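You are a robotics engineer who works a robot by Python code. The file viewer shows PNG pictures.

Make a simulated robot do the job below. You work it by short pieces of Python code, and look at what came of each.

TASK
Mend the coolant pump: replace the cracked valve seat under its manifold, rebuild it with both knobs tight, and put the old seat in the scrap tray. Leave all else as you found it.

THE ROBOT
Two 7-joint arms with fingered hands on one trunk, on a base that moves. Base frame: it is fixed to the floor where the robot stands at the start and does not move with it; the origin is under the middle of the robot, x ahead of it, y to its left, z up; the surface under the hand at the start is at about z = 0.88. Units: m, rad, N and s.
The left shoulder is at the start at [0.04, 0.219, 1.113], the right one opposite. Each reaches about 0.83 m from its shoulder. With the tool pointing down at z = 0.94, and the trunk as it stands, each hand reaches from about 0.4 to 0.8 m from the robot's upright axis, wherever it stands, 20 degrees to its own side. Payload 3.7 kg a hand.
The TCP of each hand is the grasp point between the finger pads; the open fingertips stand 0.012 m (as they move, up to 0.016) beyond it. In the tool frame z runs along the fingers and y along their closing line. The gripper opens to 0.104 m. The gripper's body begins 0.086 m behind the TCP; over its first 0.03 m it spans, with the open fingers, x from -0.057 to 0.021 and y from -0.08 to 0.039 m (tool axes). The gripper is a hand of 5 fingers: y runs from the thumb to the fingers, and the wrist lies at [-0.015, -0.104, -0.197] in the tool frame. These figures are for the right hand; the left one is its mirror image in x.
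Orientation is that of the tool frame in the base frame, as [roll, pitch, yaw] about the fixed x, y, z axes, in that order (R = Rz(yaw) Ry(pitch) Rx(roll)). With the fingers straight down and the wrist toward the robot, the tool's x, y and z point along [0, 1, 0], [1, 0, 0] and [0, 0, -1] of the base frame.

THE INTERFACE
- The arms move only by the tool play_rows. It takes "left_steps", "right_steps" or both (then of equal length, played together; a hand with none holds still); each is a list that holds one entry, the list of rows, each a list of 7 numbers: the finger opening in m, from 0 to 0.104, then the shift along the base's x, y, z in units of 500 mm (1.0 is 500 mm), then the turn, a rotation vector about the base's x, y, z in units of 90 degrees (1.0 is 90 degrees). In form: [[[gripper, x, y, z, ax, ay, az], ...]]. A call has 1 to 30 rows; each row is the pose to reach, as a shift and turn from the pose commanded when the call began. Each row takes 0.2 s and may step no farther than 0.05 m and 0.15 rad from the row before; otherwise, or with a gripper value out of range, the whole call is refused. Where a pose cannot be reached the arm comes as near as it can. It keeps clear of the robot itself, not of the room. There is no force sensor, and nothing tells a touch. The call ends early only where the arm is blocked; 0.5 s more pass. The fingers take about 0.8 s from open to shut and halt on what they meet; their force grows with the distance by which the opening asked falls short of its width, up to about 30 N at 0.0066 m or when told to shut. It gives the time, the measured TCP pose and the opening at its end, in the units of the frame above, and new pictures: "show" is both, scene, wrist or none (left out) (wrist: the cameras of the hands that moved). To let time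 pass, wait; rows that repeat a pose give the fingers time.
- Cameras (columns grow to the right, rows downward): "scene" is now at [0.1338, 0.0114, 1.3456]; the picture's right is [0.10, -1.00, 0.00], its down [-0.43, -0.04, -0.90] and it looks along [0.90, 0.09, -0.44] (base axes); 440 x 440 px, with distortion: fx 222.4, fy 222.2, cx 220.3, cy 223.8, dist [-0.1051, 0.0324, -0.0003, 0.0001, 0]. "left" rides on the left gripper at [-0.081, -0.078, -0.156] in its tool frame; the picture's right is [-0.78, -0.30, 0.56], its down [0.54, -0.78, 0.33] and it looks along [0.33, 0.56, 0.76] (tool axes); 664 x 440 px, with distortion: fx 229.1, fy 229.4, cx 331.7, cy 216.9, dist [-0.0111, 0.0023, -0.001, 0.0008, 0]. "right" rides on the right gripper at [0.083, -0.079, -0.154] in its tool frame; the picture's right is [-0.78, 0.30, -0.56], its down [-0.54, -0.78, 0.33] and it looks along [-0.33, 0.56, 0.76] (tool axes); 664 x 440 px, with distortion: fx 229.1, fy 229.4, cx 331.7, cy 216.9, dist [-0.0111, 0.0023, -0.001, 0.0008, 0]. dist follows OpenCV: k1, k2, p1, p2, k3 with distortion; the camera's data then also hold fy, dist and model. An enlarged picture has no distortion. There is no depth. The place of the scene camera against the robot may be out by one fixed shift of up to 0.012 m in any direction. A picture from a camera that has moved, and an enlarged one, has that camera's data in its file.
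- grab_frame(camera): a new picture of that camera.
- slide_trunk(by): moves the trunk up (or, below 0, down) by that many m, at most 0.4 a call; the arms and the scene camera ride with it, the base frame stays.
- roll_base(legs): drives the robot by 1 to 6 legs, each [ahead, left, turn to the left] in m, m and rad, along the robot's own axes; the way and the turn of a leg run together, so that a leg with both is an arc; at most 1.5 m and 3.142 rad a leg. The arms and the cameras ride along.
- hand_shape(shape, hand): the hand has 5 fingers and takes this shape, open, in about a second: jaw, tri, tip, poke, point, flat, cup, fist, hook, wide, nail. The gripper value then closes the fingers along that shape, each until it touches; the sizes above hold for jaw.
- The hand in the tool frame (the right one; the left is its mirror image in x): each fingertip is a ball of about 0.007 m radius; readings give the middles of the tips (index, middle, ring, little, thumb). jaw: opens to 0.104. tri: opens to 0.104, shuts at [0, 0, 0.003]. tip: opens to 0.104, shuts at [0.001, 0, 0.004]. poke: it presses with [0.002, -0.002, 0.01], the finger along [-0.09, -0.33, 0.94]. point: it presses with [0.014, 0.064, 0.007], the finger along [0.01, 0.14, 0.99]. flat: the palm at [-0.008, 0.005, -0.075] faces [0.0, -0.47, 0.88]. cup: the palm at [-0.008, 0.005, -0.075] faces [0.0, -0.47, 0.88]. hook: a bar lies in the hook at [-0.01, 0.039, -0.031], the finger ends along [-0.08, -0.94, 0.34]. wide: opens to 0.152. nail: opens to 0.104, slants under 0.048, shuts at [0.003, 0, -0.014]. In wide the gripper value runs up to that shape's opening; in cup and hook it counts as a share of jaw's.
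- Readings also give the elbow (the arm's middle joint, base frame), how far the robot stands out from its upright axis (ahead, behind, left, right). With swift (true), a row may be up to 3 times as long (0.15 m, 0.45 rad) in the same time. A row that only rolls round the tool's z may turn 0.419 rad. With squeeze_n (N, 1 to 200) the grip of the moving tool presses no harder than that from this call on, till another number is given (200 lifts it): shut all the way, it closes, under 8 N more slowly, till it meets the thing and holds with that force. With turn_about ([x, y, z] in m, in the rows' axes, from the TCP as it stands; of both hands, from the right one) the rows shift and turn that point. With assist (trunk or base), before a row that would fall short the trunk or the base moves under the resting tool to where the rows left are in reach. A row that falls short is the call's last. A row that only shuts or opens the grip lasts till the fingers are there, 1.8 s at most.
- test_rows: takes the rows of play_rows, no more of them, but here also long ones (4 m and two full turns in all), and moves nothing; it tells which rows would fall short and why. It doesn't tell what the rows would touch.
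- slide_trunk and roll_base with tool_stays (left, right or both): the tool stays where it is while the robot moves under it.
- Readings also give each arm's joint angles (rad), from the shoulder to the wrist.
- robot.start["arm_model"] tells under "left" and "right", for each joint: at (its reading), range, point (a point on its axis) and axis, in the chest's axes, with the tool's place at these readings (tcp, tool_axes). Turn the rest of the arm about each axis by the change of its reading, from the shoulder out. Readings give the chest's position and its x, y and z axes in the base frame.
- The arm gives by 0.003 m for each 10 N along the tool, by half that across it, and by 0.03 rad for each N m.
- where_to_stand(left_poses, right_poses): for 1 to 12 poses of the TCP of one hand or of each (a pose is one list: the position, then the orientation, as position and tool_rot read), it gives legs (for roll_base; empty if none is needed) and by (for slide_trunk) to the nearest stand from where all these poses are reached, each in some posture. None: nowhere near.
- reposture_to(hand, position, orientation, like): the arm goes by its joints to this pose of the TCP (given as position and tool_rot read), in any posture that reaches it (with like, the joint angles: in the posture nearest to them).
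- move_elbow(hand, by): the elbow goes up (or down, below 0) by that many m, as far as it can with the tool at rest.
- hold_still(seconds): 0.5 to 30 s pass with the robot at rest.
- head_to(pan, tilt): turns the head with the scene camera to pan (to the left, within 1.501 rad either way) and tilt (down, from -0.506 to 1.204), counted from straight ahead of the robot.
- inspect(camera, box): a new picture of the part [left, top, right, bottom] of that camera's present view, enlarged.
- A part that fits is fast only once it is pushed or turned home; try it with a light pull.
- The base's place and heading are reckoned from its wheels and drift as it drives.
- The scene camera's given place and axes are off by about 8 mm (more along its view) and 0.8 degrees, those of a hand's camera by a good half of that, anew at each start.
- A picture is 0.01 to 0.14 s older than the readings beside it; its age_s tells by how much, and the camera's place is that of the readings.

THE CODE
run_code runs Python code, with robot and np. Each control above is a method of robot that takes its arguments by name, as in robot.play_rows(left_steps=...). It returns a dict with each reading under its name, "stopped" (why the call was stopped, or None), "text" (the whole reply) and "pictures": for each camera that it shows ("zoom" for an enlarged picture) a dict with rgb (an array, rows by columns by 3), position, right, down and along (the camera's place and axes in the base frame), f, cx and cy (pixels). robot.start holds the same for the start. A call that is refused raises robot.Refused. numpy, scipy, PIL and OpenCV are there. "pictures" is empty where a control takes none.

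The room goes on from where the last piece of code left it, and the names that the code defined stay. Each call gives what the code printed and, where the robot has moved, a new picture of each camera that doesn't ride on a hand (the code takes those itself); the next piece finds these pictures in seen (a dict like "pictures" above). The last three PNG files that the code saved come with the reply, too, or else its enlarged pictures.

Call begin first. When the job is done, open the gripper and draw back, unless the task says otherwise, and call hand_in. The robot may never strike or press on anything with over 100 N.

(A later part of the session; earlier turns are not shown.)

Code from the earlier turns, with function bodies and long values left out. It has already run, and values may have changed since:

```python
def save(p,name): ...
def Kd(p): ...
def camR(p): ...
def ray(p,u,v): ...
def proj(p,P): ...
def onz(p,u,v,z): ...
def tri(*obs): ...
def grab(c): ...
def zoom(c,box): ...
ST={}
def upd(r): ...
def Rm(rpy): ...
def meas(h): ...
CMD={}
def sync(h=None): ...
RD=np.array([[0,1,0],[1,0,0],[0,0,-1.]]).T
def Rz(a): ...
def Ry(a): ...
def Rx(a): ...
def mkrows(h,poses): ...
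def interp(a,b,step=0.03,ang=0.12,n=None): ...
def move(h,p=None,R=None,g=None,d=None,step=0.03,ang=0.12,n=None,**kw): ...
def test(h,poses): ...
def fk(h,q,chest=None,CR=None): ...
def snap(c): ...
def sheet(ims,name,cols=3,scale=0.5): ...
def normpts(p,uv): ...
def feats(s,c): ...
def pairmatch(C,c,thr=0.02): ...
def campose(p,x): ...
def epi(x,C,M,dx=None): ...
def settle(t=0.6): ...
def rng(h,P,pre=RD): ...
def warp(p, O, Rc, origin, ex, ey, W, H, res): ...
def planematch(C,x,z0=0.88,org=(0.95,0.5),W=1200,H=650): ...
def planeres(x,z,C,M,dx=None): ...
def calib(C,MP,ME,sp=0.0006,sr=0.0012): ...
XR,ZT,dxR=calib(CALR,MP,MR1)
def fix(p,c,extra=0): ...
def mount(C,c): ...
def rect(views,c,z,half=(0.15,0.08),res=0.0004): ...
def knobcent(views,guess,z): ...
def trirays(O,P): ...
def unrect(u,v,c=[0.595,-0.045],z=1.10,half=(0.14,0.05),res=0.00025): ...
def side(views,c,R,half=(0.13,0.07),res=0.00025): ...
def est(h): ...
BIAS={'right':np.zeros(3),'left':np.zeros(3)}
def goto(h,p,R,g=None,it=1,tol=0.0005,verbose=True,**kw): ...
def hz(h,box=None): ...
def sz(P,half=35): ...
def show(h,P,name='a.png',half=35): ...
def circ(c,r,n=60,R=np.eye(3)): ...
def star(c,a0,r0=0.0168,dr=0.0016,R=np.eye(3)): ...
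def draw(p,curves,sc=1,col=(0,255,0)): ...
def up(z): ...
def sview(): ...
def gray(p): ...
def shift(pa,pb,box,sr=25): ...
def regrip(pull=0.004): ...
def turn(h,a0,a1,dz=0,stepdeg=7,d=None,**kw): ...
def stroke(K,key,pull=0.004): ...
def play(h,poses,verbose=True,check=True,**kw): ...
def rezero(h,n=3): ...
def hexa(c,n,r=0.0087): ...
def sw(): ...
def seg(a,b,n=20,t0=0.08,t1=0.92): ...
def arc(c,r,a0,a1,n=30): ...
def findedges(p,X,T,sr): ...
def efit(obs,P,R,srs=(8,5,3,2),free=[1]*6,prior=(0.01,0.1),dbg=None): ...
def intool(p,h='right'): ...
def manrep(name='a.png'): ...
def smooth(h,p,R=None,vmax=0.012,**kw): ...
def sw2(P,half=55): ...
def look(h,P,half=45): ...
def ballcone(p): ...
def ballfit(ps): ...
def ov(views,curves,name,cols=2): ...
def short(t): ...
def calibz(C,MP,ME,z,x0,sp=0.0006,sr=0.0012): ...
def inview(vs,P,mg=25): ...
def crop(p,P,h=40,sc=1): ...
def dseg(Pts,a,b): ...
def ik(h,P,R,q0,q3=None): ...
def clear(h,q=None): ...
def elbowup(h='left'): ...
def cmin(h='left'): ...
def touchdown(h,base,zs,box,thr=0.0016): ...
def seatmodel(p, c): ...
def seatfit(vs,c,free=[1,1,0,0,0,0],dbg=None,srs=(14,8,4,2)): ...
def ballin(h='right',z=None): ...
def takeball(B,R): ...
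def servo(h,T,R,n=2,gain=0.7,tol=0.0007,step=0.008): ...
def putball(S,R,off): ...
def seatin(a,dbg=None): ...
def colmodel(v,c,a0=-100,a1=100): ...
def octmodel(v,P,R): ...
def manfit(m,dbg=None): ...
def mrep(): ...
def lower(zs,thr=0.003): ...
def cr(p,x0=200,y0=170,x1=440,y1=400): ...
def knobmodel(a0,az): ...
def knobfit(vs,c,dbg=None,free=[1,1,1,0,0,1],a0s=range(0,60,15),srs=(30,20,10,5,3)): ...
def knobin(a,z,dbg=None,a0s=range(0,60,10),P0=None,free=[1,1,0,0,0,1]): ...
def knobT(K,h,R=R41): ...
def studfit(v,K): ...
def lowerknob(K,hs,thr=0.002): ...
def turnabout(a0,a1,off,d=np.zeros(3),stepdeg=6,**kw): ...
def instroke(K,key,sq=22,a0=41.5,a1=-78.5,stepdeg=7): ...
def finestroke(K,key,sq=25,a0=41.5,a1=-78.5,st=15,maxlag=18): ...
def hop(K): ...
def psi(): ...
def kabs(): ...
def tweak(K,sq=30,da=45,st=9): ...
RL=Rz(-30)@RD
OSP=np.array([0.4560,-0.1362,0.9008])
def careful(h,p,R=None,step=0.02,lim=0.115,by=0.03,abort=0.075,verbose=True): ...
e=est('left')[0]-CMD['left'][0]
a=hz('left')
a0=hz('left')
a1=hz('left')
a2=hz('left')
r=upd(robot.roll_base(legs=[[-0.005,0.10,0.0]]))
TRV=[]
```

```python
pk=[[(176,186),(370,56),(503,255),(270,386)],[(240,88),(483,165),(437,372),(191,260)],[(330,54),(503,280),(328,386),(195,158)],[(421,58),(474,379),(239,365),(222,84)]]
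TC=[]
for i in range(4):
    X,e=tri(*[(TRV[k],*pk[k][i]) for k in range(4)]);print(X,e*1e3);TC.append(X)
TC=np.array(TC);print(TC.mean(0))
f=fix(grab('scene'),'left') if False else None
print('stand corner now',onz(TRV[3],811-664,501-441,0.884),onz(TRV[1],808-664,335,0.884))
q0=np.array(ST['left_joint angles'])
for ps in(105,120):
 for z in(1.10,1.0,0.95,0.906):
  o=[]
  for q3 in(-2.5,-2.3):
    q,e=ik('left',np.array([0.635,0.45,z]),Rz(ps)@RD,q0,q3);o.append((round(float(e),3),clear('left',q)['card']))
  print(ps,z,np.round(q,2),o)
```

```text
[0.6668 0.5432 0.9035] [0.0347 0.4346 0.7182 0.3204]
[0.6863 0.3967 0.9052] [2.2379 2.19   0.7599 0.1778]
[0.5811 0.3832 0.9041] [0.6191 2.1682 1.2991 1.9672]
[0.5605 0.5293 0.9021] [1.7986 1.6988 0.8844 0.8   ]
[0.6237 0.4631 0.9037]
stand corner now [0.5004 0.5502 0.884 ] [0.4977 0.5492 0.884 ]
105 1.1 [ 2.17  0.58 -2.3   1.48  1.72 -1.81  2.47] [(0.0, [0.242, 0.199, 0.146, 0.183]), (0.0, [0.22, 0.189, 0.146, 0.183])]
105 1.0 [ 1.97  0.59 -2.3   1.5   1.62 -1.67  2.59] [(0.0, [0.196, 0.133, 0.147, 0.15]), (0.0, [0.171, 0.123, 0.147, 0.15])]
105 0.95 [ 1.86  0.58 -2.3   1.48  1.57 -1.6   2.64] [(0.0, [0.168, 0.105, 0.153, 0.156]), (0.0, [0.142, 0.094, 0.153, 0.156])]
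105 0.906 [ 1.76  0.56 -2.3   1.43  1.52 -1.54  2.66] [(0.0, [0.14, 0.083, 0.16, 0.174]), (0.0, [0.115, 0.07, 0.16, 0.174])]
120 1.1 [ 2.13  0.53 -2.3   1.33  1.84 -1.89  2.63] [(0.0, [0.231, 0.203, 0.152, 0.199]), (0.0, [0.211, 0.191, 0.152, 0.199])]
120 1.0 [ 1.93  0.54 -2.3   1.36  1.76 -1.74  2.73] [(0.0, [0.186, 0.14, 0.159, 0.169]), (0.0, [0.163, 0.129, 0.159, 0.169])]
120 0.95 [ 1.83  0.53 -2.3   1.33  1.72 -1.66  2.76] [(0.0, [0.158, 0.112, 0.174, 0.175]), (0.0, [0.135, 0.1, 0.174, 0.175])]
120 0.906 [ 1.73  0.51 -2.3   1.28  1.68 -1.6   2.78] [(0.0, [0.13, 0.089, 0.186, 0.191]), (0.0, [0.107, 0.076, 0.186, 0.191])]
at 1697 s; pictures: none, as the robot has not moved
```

```python
TT=np.array([0.636,0.452,0.8835]);R120=Rz(120)@RD
def careful2(p,step,abort=0.07):
    c=CMD['left']
    for w in interp(c,(np.array(p,float),c[1],c[2]),step,0.1):
        if ST['left_joint angles'][2]>-2.42 and cmin()<0.16: upd(robot.move_elbow(hand='left',by=0.03))
        if cmin()<abort: raise RuntimeError('too near card %s'%clear('left'))
        play('left',[w],verbose=False);print(np.round(w[0],3),ST['left_joint angles'],clear('left')['card'],ST['chest position'][2])
careful2(TT+up(0.20),0.025)
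careful2(TT+up(0.07),0.017)
settle(0.5);print(est('left')[0]-CMD['left'][0]);save(fix(grab('left'),'left'),'a.png')
```

```text
[0.639 0.45  1.177] [2.272, 0.449, -2.37, 1.21, 1.93, -1.979, 2.489] [0.243, 0.245, 0.19, 0.252] 1.2223
[0.638 0.451 1.153] [2.255, 0.459, -2.393, 1.251, 1.936, -1.93, 2.52] [0.239, 0.233, 0.177, 0.236] 1.222
[0.638 0.451 1.13 ] [2.22, 0.476, -2.393, 1.285, 1.92, -1.89, 2.557] [0.231, 0.218, 0.166, 0.221] 1.2218
[0.637 0.452 1.107] [2.183, 0.489, -2.395, 1.314, 1.906, -1.852, 2.592] [0.222, 0.203, 0.157, 0.206] 1.2218
[0.636 0.452 1.084] [2.161, 0.489, -2.419, 1.342, 1.908, -1.799, 2.621] [0.218, 0.191, 0.15, 0.194] 1.2228
[0.636 0.452 1.067] [2.128, 0.487, -2.417, 1.346, 1.897, -1.775, 2.641] [0.211, 0.181, 0.15, 0.187] 1.2228
[0.636 0.452 1.051] [2.073, 0.51, -2.372, 1.354, 1.852, -1.775, 2.67] [0.198, 0.167, 0.149, 0.18] 1.2233
[0.636 0.452 1.035] [2.042, 0.508, -2.372, 1.349, 1.841, -1.754, 2.683] [0.191, 0.158, 0.152, 0.177] 1.2233
[0.636 0.452 1.018] [2.04, 0.485, -2.429, 1.354, 1.869, -1.695, 2.688] [0.188, 0.15, 0.154, 0.172] 1.221
[0.636 0.452 1.002] [1.984, 0.506, -2.377, 1.351, 1.819, -1.705, 2.709] [0.174, 0.137, 0.159, 0.171] 1.2211
[0.636 0.452 0.986] [1.998, 0.459, -2.487, 1.354, 1.885, -1.609, 2.707] [0.178, 0.133, 0.163, 0.169] 1.2219
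[0.636 0.452 0.97 ] [1.934, 0.485, -2.424, 1.342, 1.82, -1.625, 2.728] [0.161, 0.12, 0.168, 0.171] 1.221
[0.636 0.452 0.954] [1.868, 0.508, -2.36, 1.332, 1.761, -1.639, 2.751] [0.145, 0.106, 0.172, 0.173] 1.2216
[ 0.001  -0.0014 -0.0005]
at 1707 s; pictures: scene, a.png
```

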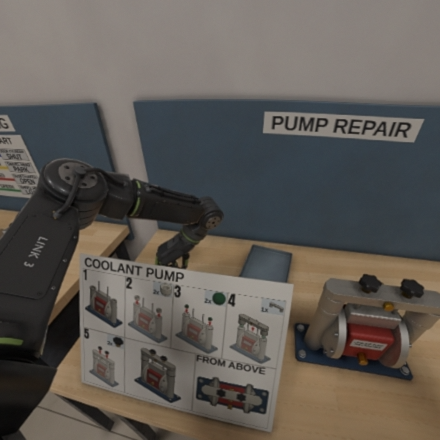

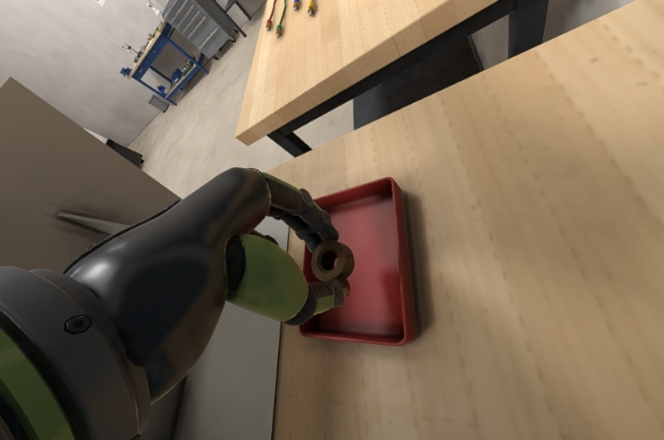

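```python
print(CMD['left'][0], CMD['left'][2]); print(est('left'))
hz('left')
```

```text
[0.636  0.452  0.9535] 0.0
(array([0.637 , 0.4506, 0.953 ]), array([[-0.8661, -0.4999, -0.0026],
       [-0.4999,  0.8661,  0.0029],
       [ 0.0007,  0.0038, -1.    ]]))
at 1707 s; pictures: 3666_zoom.png
```

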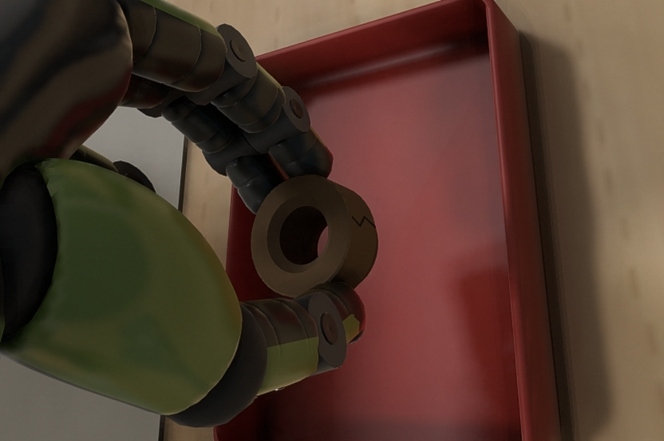

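```python
careful2([0.636,0.452,0.918],0.012)
print(est('left')[0], clear('left'), ST['left_joint angles'])
a=hz('left')
```

```text
[0.636 0.452 0.942] [1.913, 0.424, -2.529, 1.323, 1.885, -1.517, 2.731] [0.156, 0.109, 0.175, 0.176] 1.2213
[0.636 0.452 0.93 ] [1.868, 0.438, -2.487, 1.304, 1.845, -1.527, 2.742] [0.144, 0.101, 0.179, 0.181] 1.2217
[0.636 0.452 0.918] [1.838, 0.447, -2.464, 1.297, 1.819, -1.529, 2.752] [0.134, 0.094, 0.184, 0.186] 1.2197
[0.637  0.4502 0.9194] {'card': [0.134, 0.094, 0.184, 0.186], 'pump': [0.462, 0.302, 0.302, 0.32]} [1.838, 0.447, -2.464, 1.297, 1.819, -1.529, 2.752]
at 1710 s; pictures: scene, 3675_zoom.png
```

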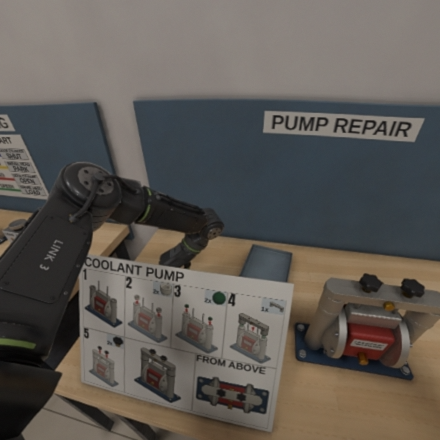

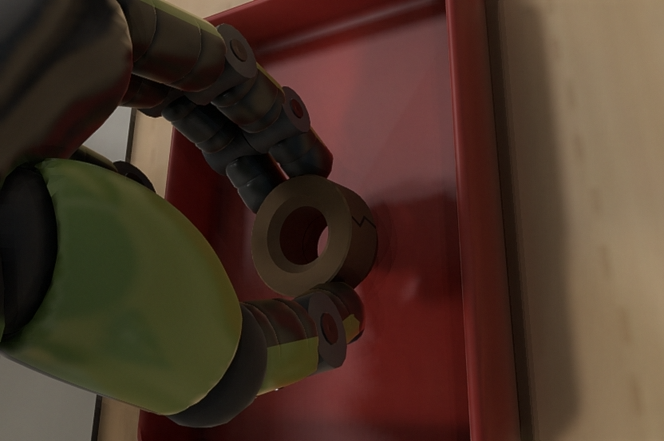

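```python
careful2([0.636,0.452,0.908],0.006)
print(est('left')[0]); a=hz('left')
careful2([0.636,0.452,0.9035],0.006)
print(est('left')[0], clear('left'), ST['left_joint angles'])
b=hz('left')
```

```text
[0.636 0.452 0.913] [1.812, 0.459, -2.433, 1.293, 1.789, -1.539, 2.759] [0.129, 0.09, 0.184, 0.187] 1.2215
[0.636 0.452 0.908] [1.778, 0.468, -2.396, 1.279, 1.758, -1.552, 2.766] [0.123, 0.086, 0.186, 0.189] 1.2248
[0.637  0.4495 0.909 ]
[0.636 0.452 0.904] [1.822, 0.403, -2.536, 1.279, 1.866, -1.459, 2.751] [0.134, 0.091, 0.186, 0.191] 1.2244
[0.6355 0.4488 0.9041] {'card': [0.134, 0.091, 0.186, 0.191], 'pump': [0.456, 0.298, 0.298, 0.318]} [1.822, 0.403, -2.536, 1.279, 1.866, -1.459, 2.751]
at 1713 s; pictures: scene, 3682_zoom.png, 3687_zoom.png
```

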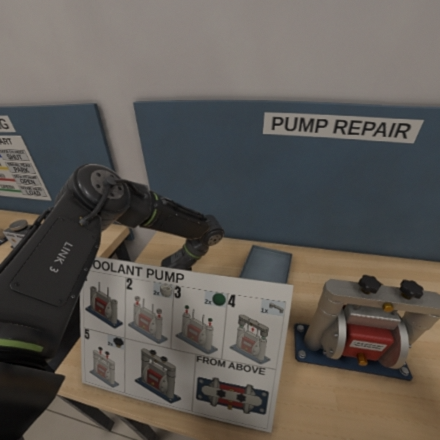

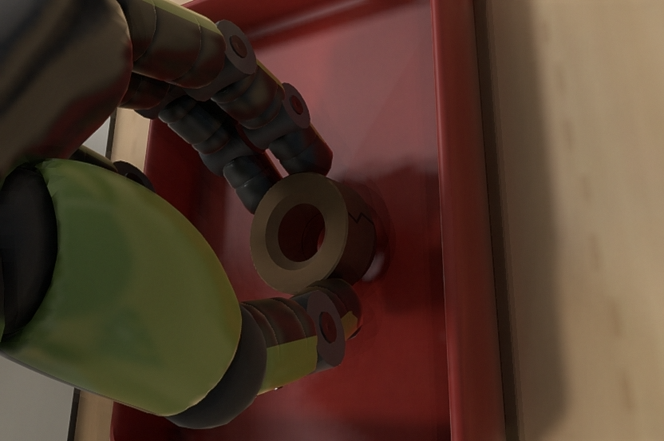

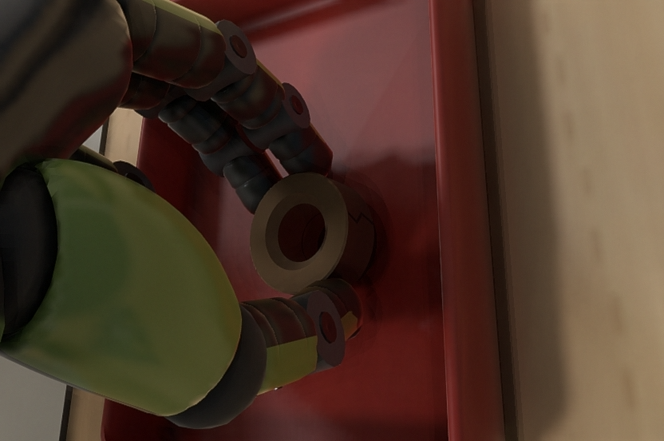

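```python
p,R,_=CMD['left']
play('left',[(p,R,g) for g in (0.028,0.034,0.042,0.048)])
print(est('left')[0], clear('left'), ST['left_joint angles'])
b=hz('left')
```

```text
left at [0.6361 0.4492 0.9041] err [ 0.0001 -0.0028  0.0006] rerr [ 0.0017  0.0022 -0.    ] gap 0.0461 t 1714.5
[0.6355 0.4486 0.9044] {'card': [0.135, 0.092, 0.186, 0.191], 'pump': [0.457, 0.298, 0.298, 0.318]} [1.824, 0.403, -2.534, 1.279, 1.866, -1.461, 2.752]
at 1715 s; pictures: scene, 3692_zoom.png
```

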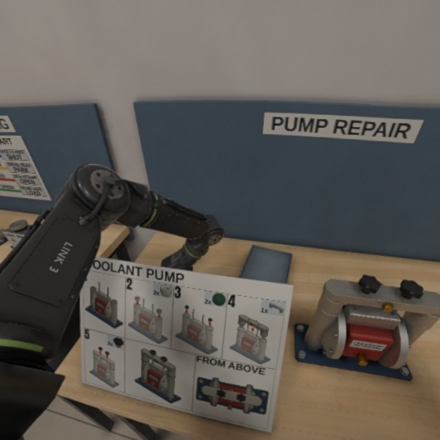

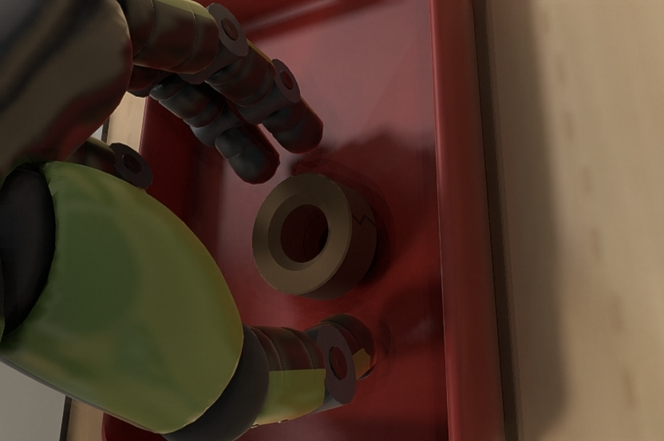

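```python
careful2([0.636,0.452,0.95],0.012)
careful2([0.636,0.452,1.05],0.025)
print(est('left')[0], clear('left'), ST['left_joint angles'])
b=look('left',np.array([0.63,0.46,0.89]),80)
```

```text
[0.636 0.452 0.915] [1.857, 0.426, -2.512, 1.304, 1.855, -1.497, 2.751] [0.14, 0.095, 0.181, 0.183] 1.2199
[0.636 0.452 0.927] [1.861, 0.445, -2.475, 1.309, 1.833, -1.532, 2.749] [0.143, 0.1, 0.18, 0.181] 1.2221
[0.636 0.452 0.938] [1.873, 0.469, -2.438, 1.325, 1.81, -1.571, 2.751] [0.147, 0.105, 0.176, 0.177] 1.2226
[0.636 0.452 0.95 ] [1.874, 0.49, -2.396, 1.332, 1.785, -1.609, 2.751] [0.148, 0.107, 0.172, 0.173] 1.2233
[0.636 0.452 0.975] [1.969, 0.459, -2.478, 1.346, 1.871, -1.599, 2.716] [0.171, 0.125, 0.165, 0.169] 1.221
[0.636 0.452 1.   ] [1.97, 0.515, -2.363, 1.356, 1.805, -1.705, 2.719] [0.172, 0.134, 0.159, 0.169] 1.2217
[0.636 0.452 1.025] [2.08, 0.454, -2.499, 1.356, 1.923, -1.66, 2.667] [0.198, 0.156, 0.153, 0.173] 1.2205
[0.636 0.452 1.05 ] [2.094, 0.49, -2.416, 1.353, 1.885, -1.749, 2.662] [0.201, 0.167, 0.149, 0.179] 1.2205
[0.6365 0.45   1.0525] {'card': [0.201, 0.167, 0.149, 0.179], 'pump': [0.49, 0.355, 0.353, 0.354]} [2.094, 0.49, -2.416, 1.353, 1.885, -1.749, 2.662]
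at 1722 s; pictures: scene, 3714_zoom.png
```

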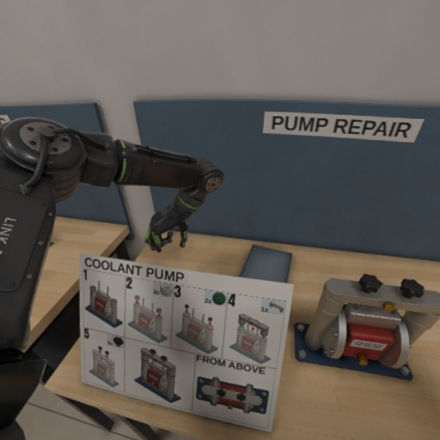

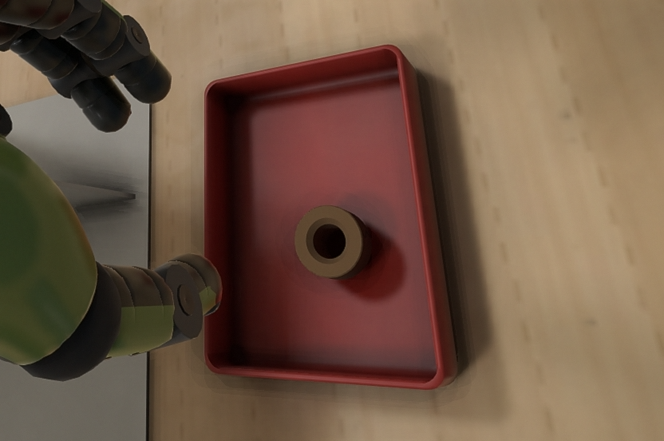

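```python
careful2([0.636,0.452,1.22],0.03)
print(est('left')[0], clear('left'), ST['left_joint angles'])
```

```text
[0.636 0.452 1.078] [2.135, 0.49, -2.4, 1.33, 1.892, -1.803, 2.627] [0.211, 0.184, 0.151, 0.191] 1.2205
[0.636 0.452 1.107] [2.176, 0.489, -2.381, 1.311, 1.901, -1.859, 2.597] [0.221, 0.201, 0.156, 0.205] 1.2205
[0.636 0.452 1.135] [2.229, 0.478, -2.389, 1.288, 1.923, -1.899, 2.557] [0.233, 0.22, 0.165, 0.221] 1.2208
[0.636 0.452 1.163] [2.262, 0.468, -2.372, 1.25, 1.927, -1.955, 2.52] [0.24, 0.236, 0.179, 0.239] 1.2208
[0.636 0.452 1.192] [2.283, 0.445, -2.354, 1.176, 1.922, -2.012, 2.459] [0.245, 0.251, 0.199, 0.263] 1.2209
[0.636 0.452 1.22 ] [2.349, 0.393, -2.443, 1.129, 1.988, -2.011, 2.391] [0.259, 0.271, 0.216, 0.282] 1.221
[0.6367 0.4505 1.22  ] {'card': [0.259, 0.271, 0.216, 0.282], 'pump': [0.5, 0.467, 0.44, 0.454]} [2.349, 0.393, -2.443, 1.129, 1.988, -2.011, 2.391]
at 1727 s; pictures: scene
```

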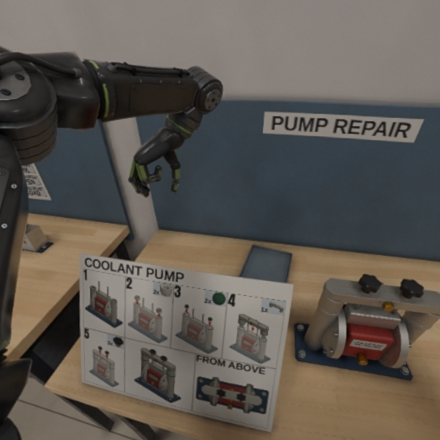

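```python
smooth('left',[0.66,0.42,1.24],Rz(90)@RD,vmax=0.02)
print(clear('left'), ST['left_joint angles'])
smooth('left',[0.67,0.39,1.26],Rz(45)@RD,vmax=0.02)
print(clear('left'), ST['left_joint angles'])
```

```text
left at [0.6598 0.419  1.2415] err [-0.0002 -0.001   0.0015] rerr [ 0.0006  0.002  -0.0006] gap 0.0465 t 1729.2
{'card': [0.272, 0.29, 0.237, 0.29], 'pump': [0.503, 0.456, 0.436, 0.444]} [2.419, 0.398, -2.358, 1.258, 1.831, -1.843, 2.023]
left at [0.6704 0.3892 1.2609] err [ 0.0004 -0.0008  0.0009] rerr [-0.0025 -0.0003  0.0028] gap 0.0465 t 1732.1
{'card': [0.277, 0.295, 0.252, 0.291], 'pump': [0.504, 0.473, 0.44, 0.423]} [2.475, 0.588, -2.168, 1.501, 1.639, -1.567, 1.475]
at 1732 s; pictures: scene
```

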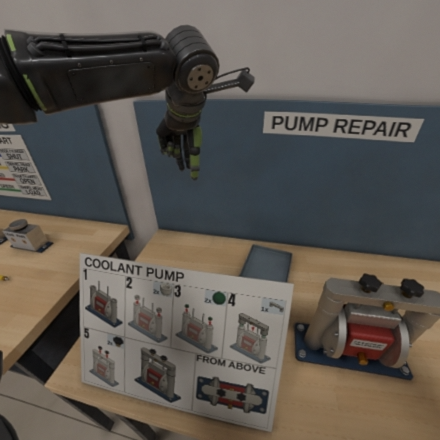

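```python
smooth('left',[0.67,0.37,1.28],RD,vmax=0.02)
print(clear('left'), ST['left_joint angles'])
smooth('left',[0.60,0.38,1.32],RD,vmax=0.02)
print(clear('left'), ST['left_joint angles'])
move('left',g=0.104)
move('right',g=0.104)
print(clear('right'))
a=look('left',np.array([0.63,0.46,0.89]),60)
upd(robot.head_to(pan=-0.3,tilt=0.65))
b=sw()
```

```text
left at [0.671  0.3697 1.2807] err [ 0.001  -0.0003  0.0007] rerr [ 0.     -0.0006  0.0002] gap 0.0465 t 1734.9
{'card': [0.268, 0.278, 0.271, 0.306], 'pump': [0.505, 0.526, 0.453, 0.436]} [2.433, 0.78, -1.993, 1.531, 1.738, -1.307, 0.695]
left at [0.5997 0.3785 1.3204] err [-0.0003 -0.0015  0.0004] rerr [-0.002  -0.0006  0.0002] gap 0.0465 t 1736.6
{'card': [0.287, 0.303, 0.275, 0.33], 'pump': [0.505, 0.569, 0.482, 0.48]} [2.592, 0.883, -1.951, 1.67, 1.796, -1.463, 0.731]
left at [0.5998 0.3785 1.3203] err [-0.0002 -0.0015  0.0003] rerr [-0.002  -0.0006  0.0002] gap 0.0977 t 1741.8
right at [ 0.6099 -0.3194  1.2518] err [-0.0008  0.0008  0.0013] rerr [ 0.     0.    -0.002] gap 0.0992 t 1747.0
{'card': [0.404, 0.525, 0.502, 0.438], 'pump': [0.431, 0.409, 0.327, 0.327]}
at 1749 s; pictures: scene, 3744_zoom.png, 3747_zoom.png
```

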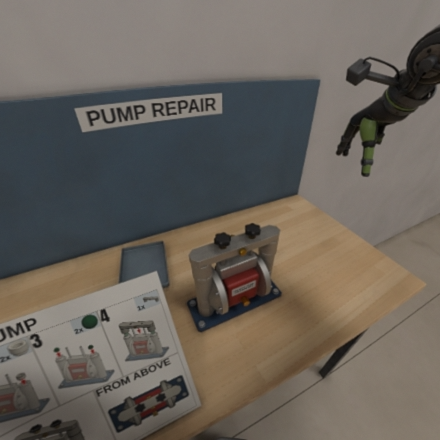

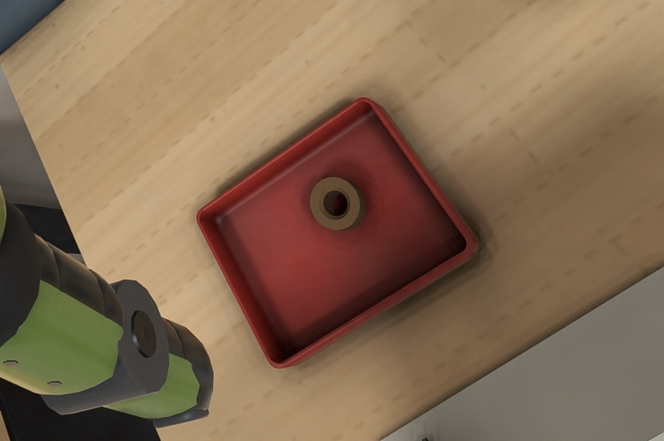

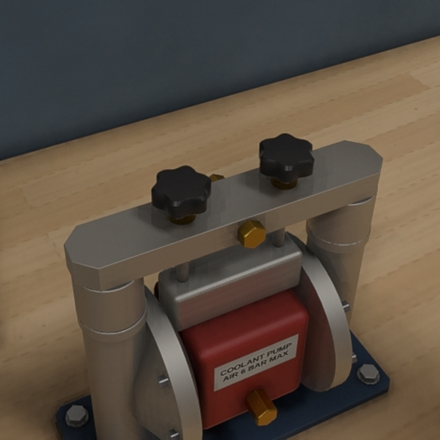

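```python
a=zoom('scene',[100,190,330,420])
l=fix(grab('left'),'left'); r=fix(grab('right'),'right')
save(a,'fin_scene.png'); save(l,'fin_left.png'); save(r,'fin_right.png')
```

```text
at 1751 s; pictures: fin_scene.png, fin_left.png, fin_right.png
```

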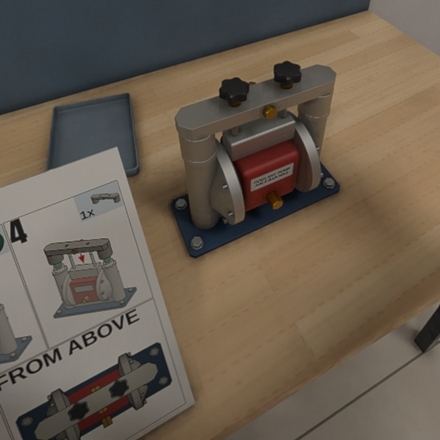

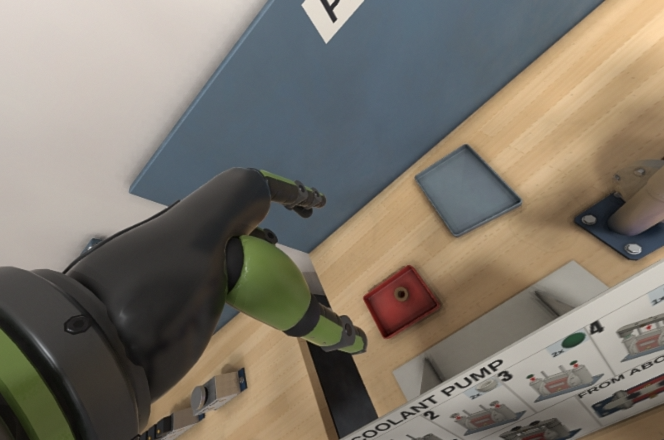

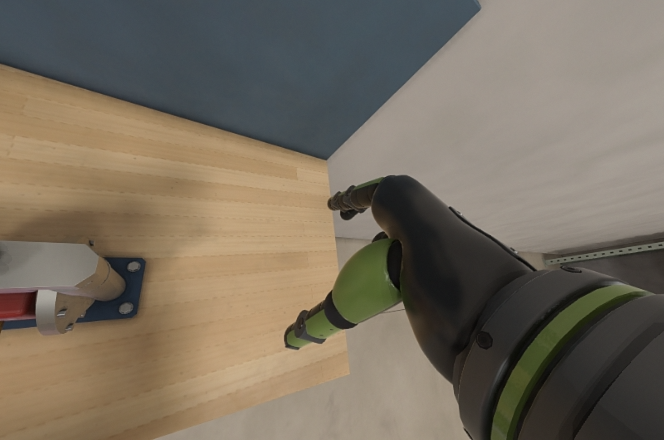

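Request:
hand_in()

```text
Handed in.
```

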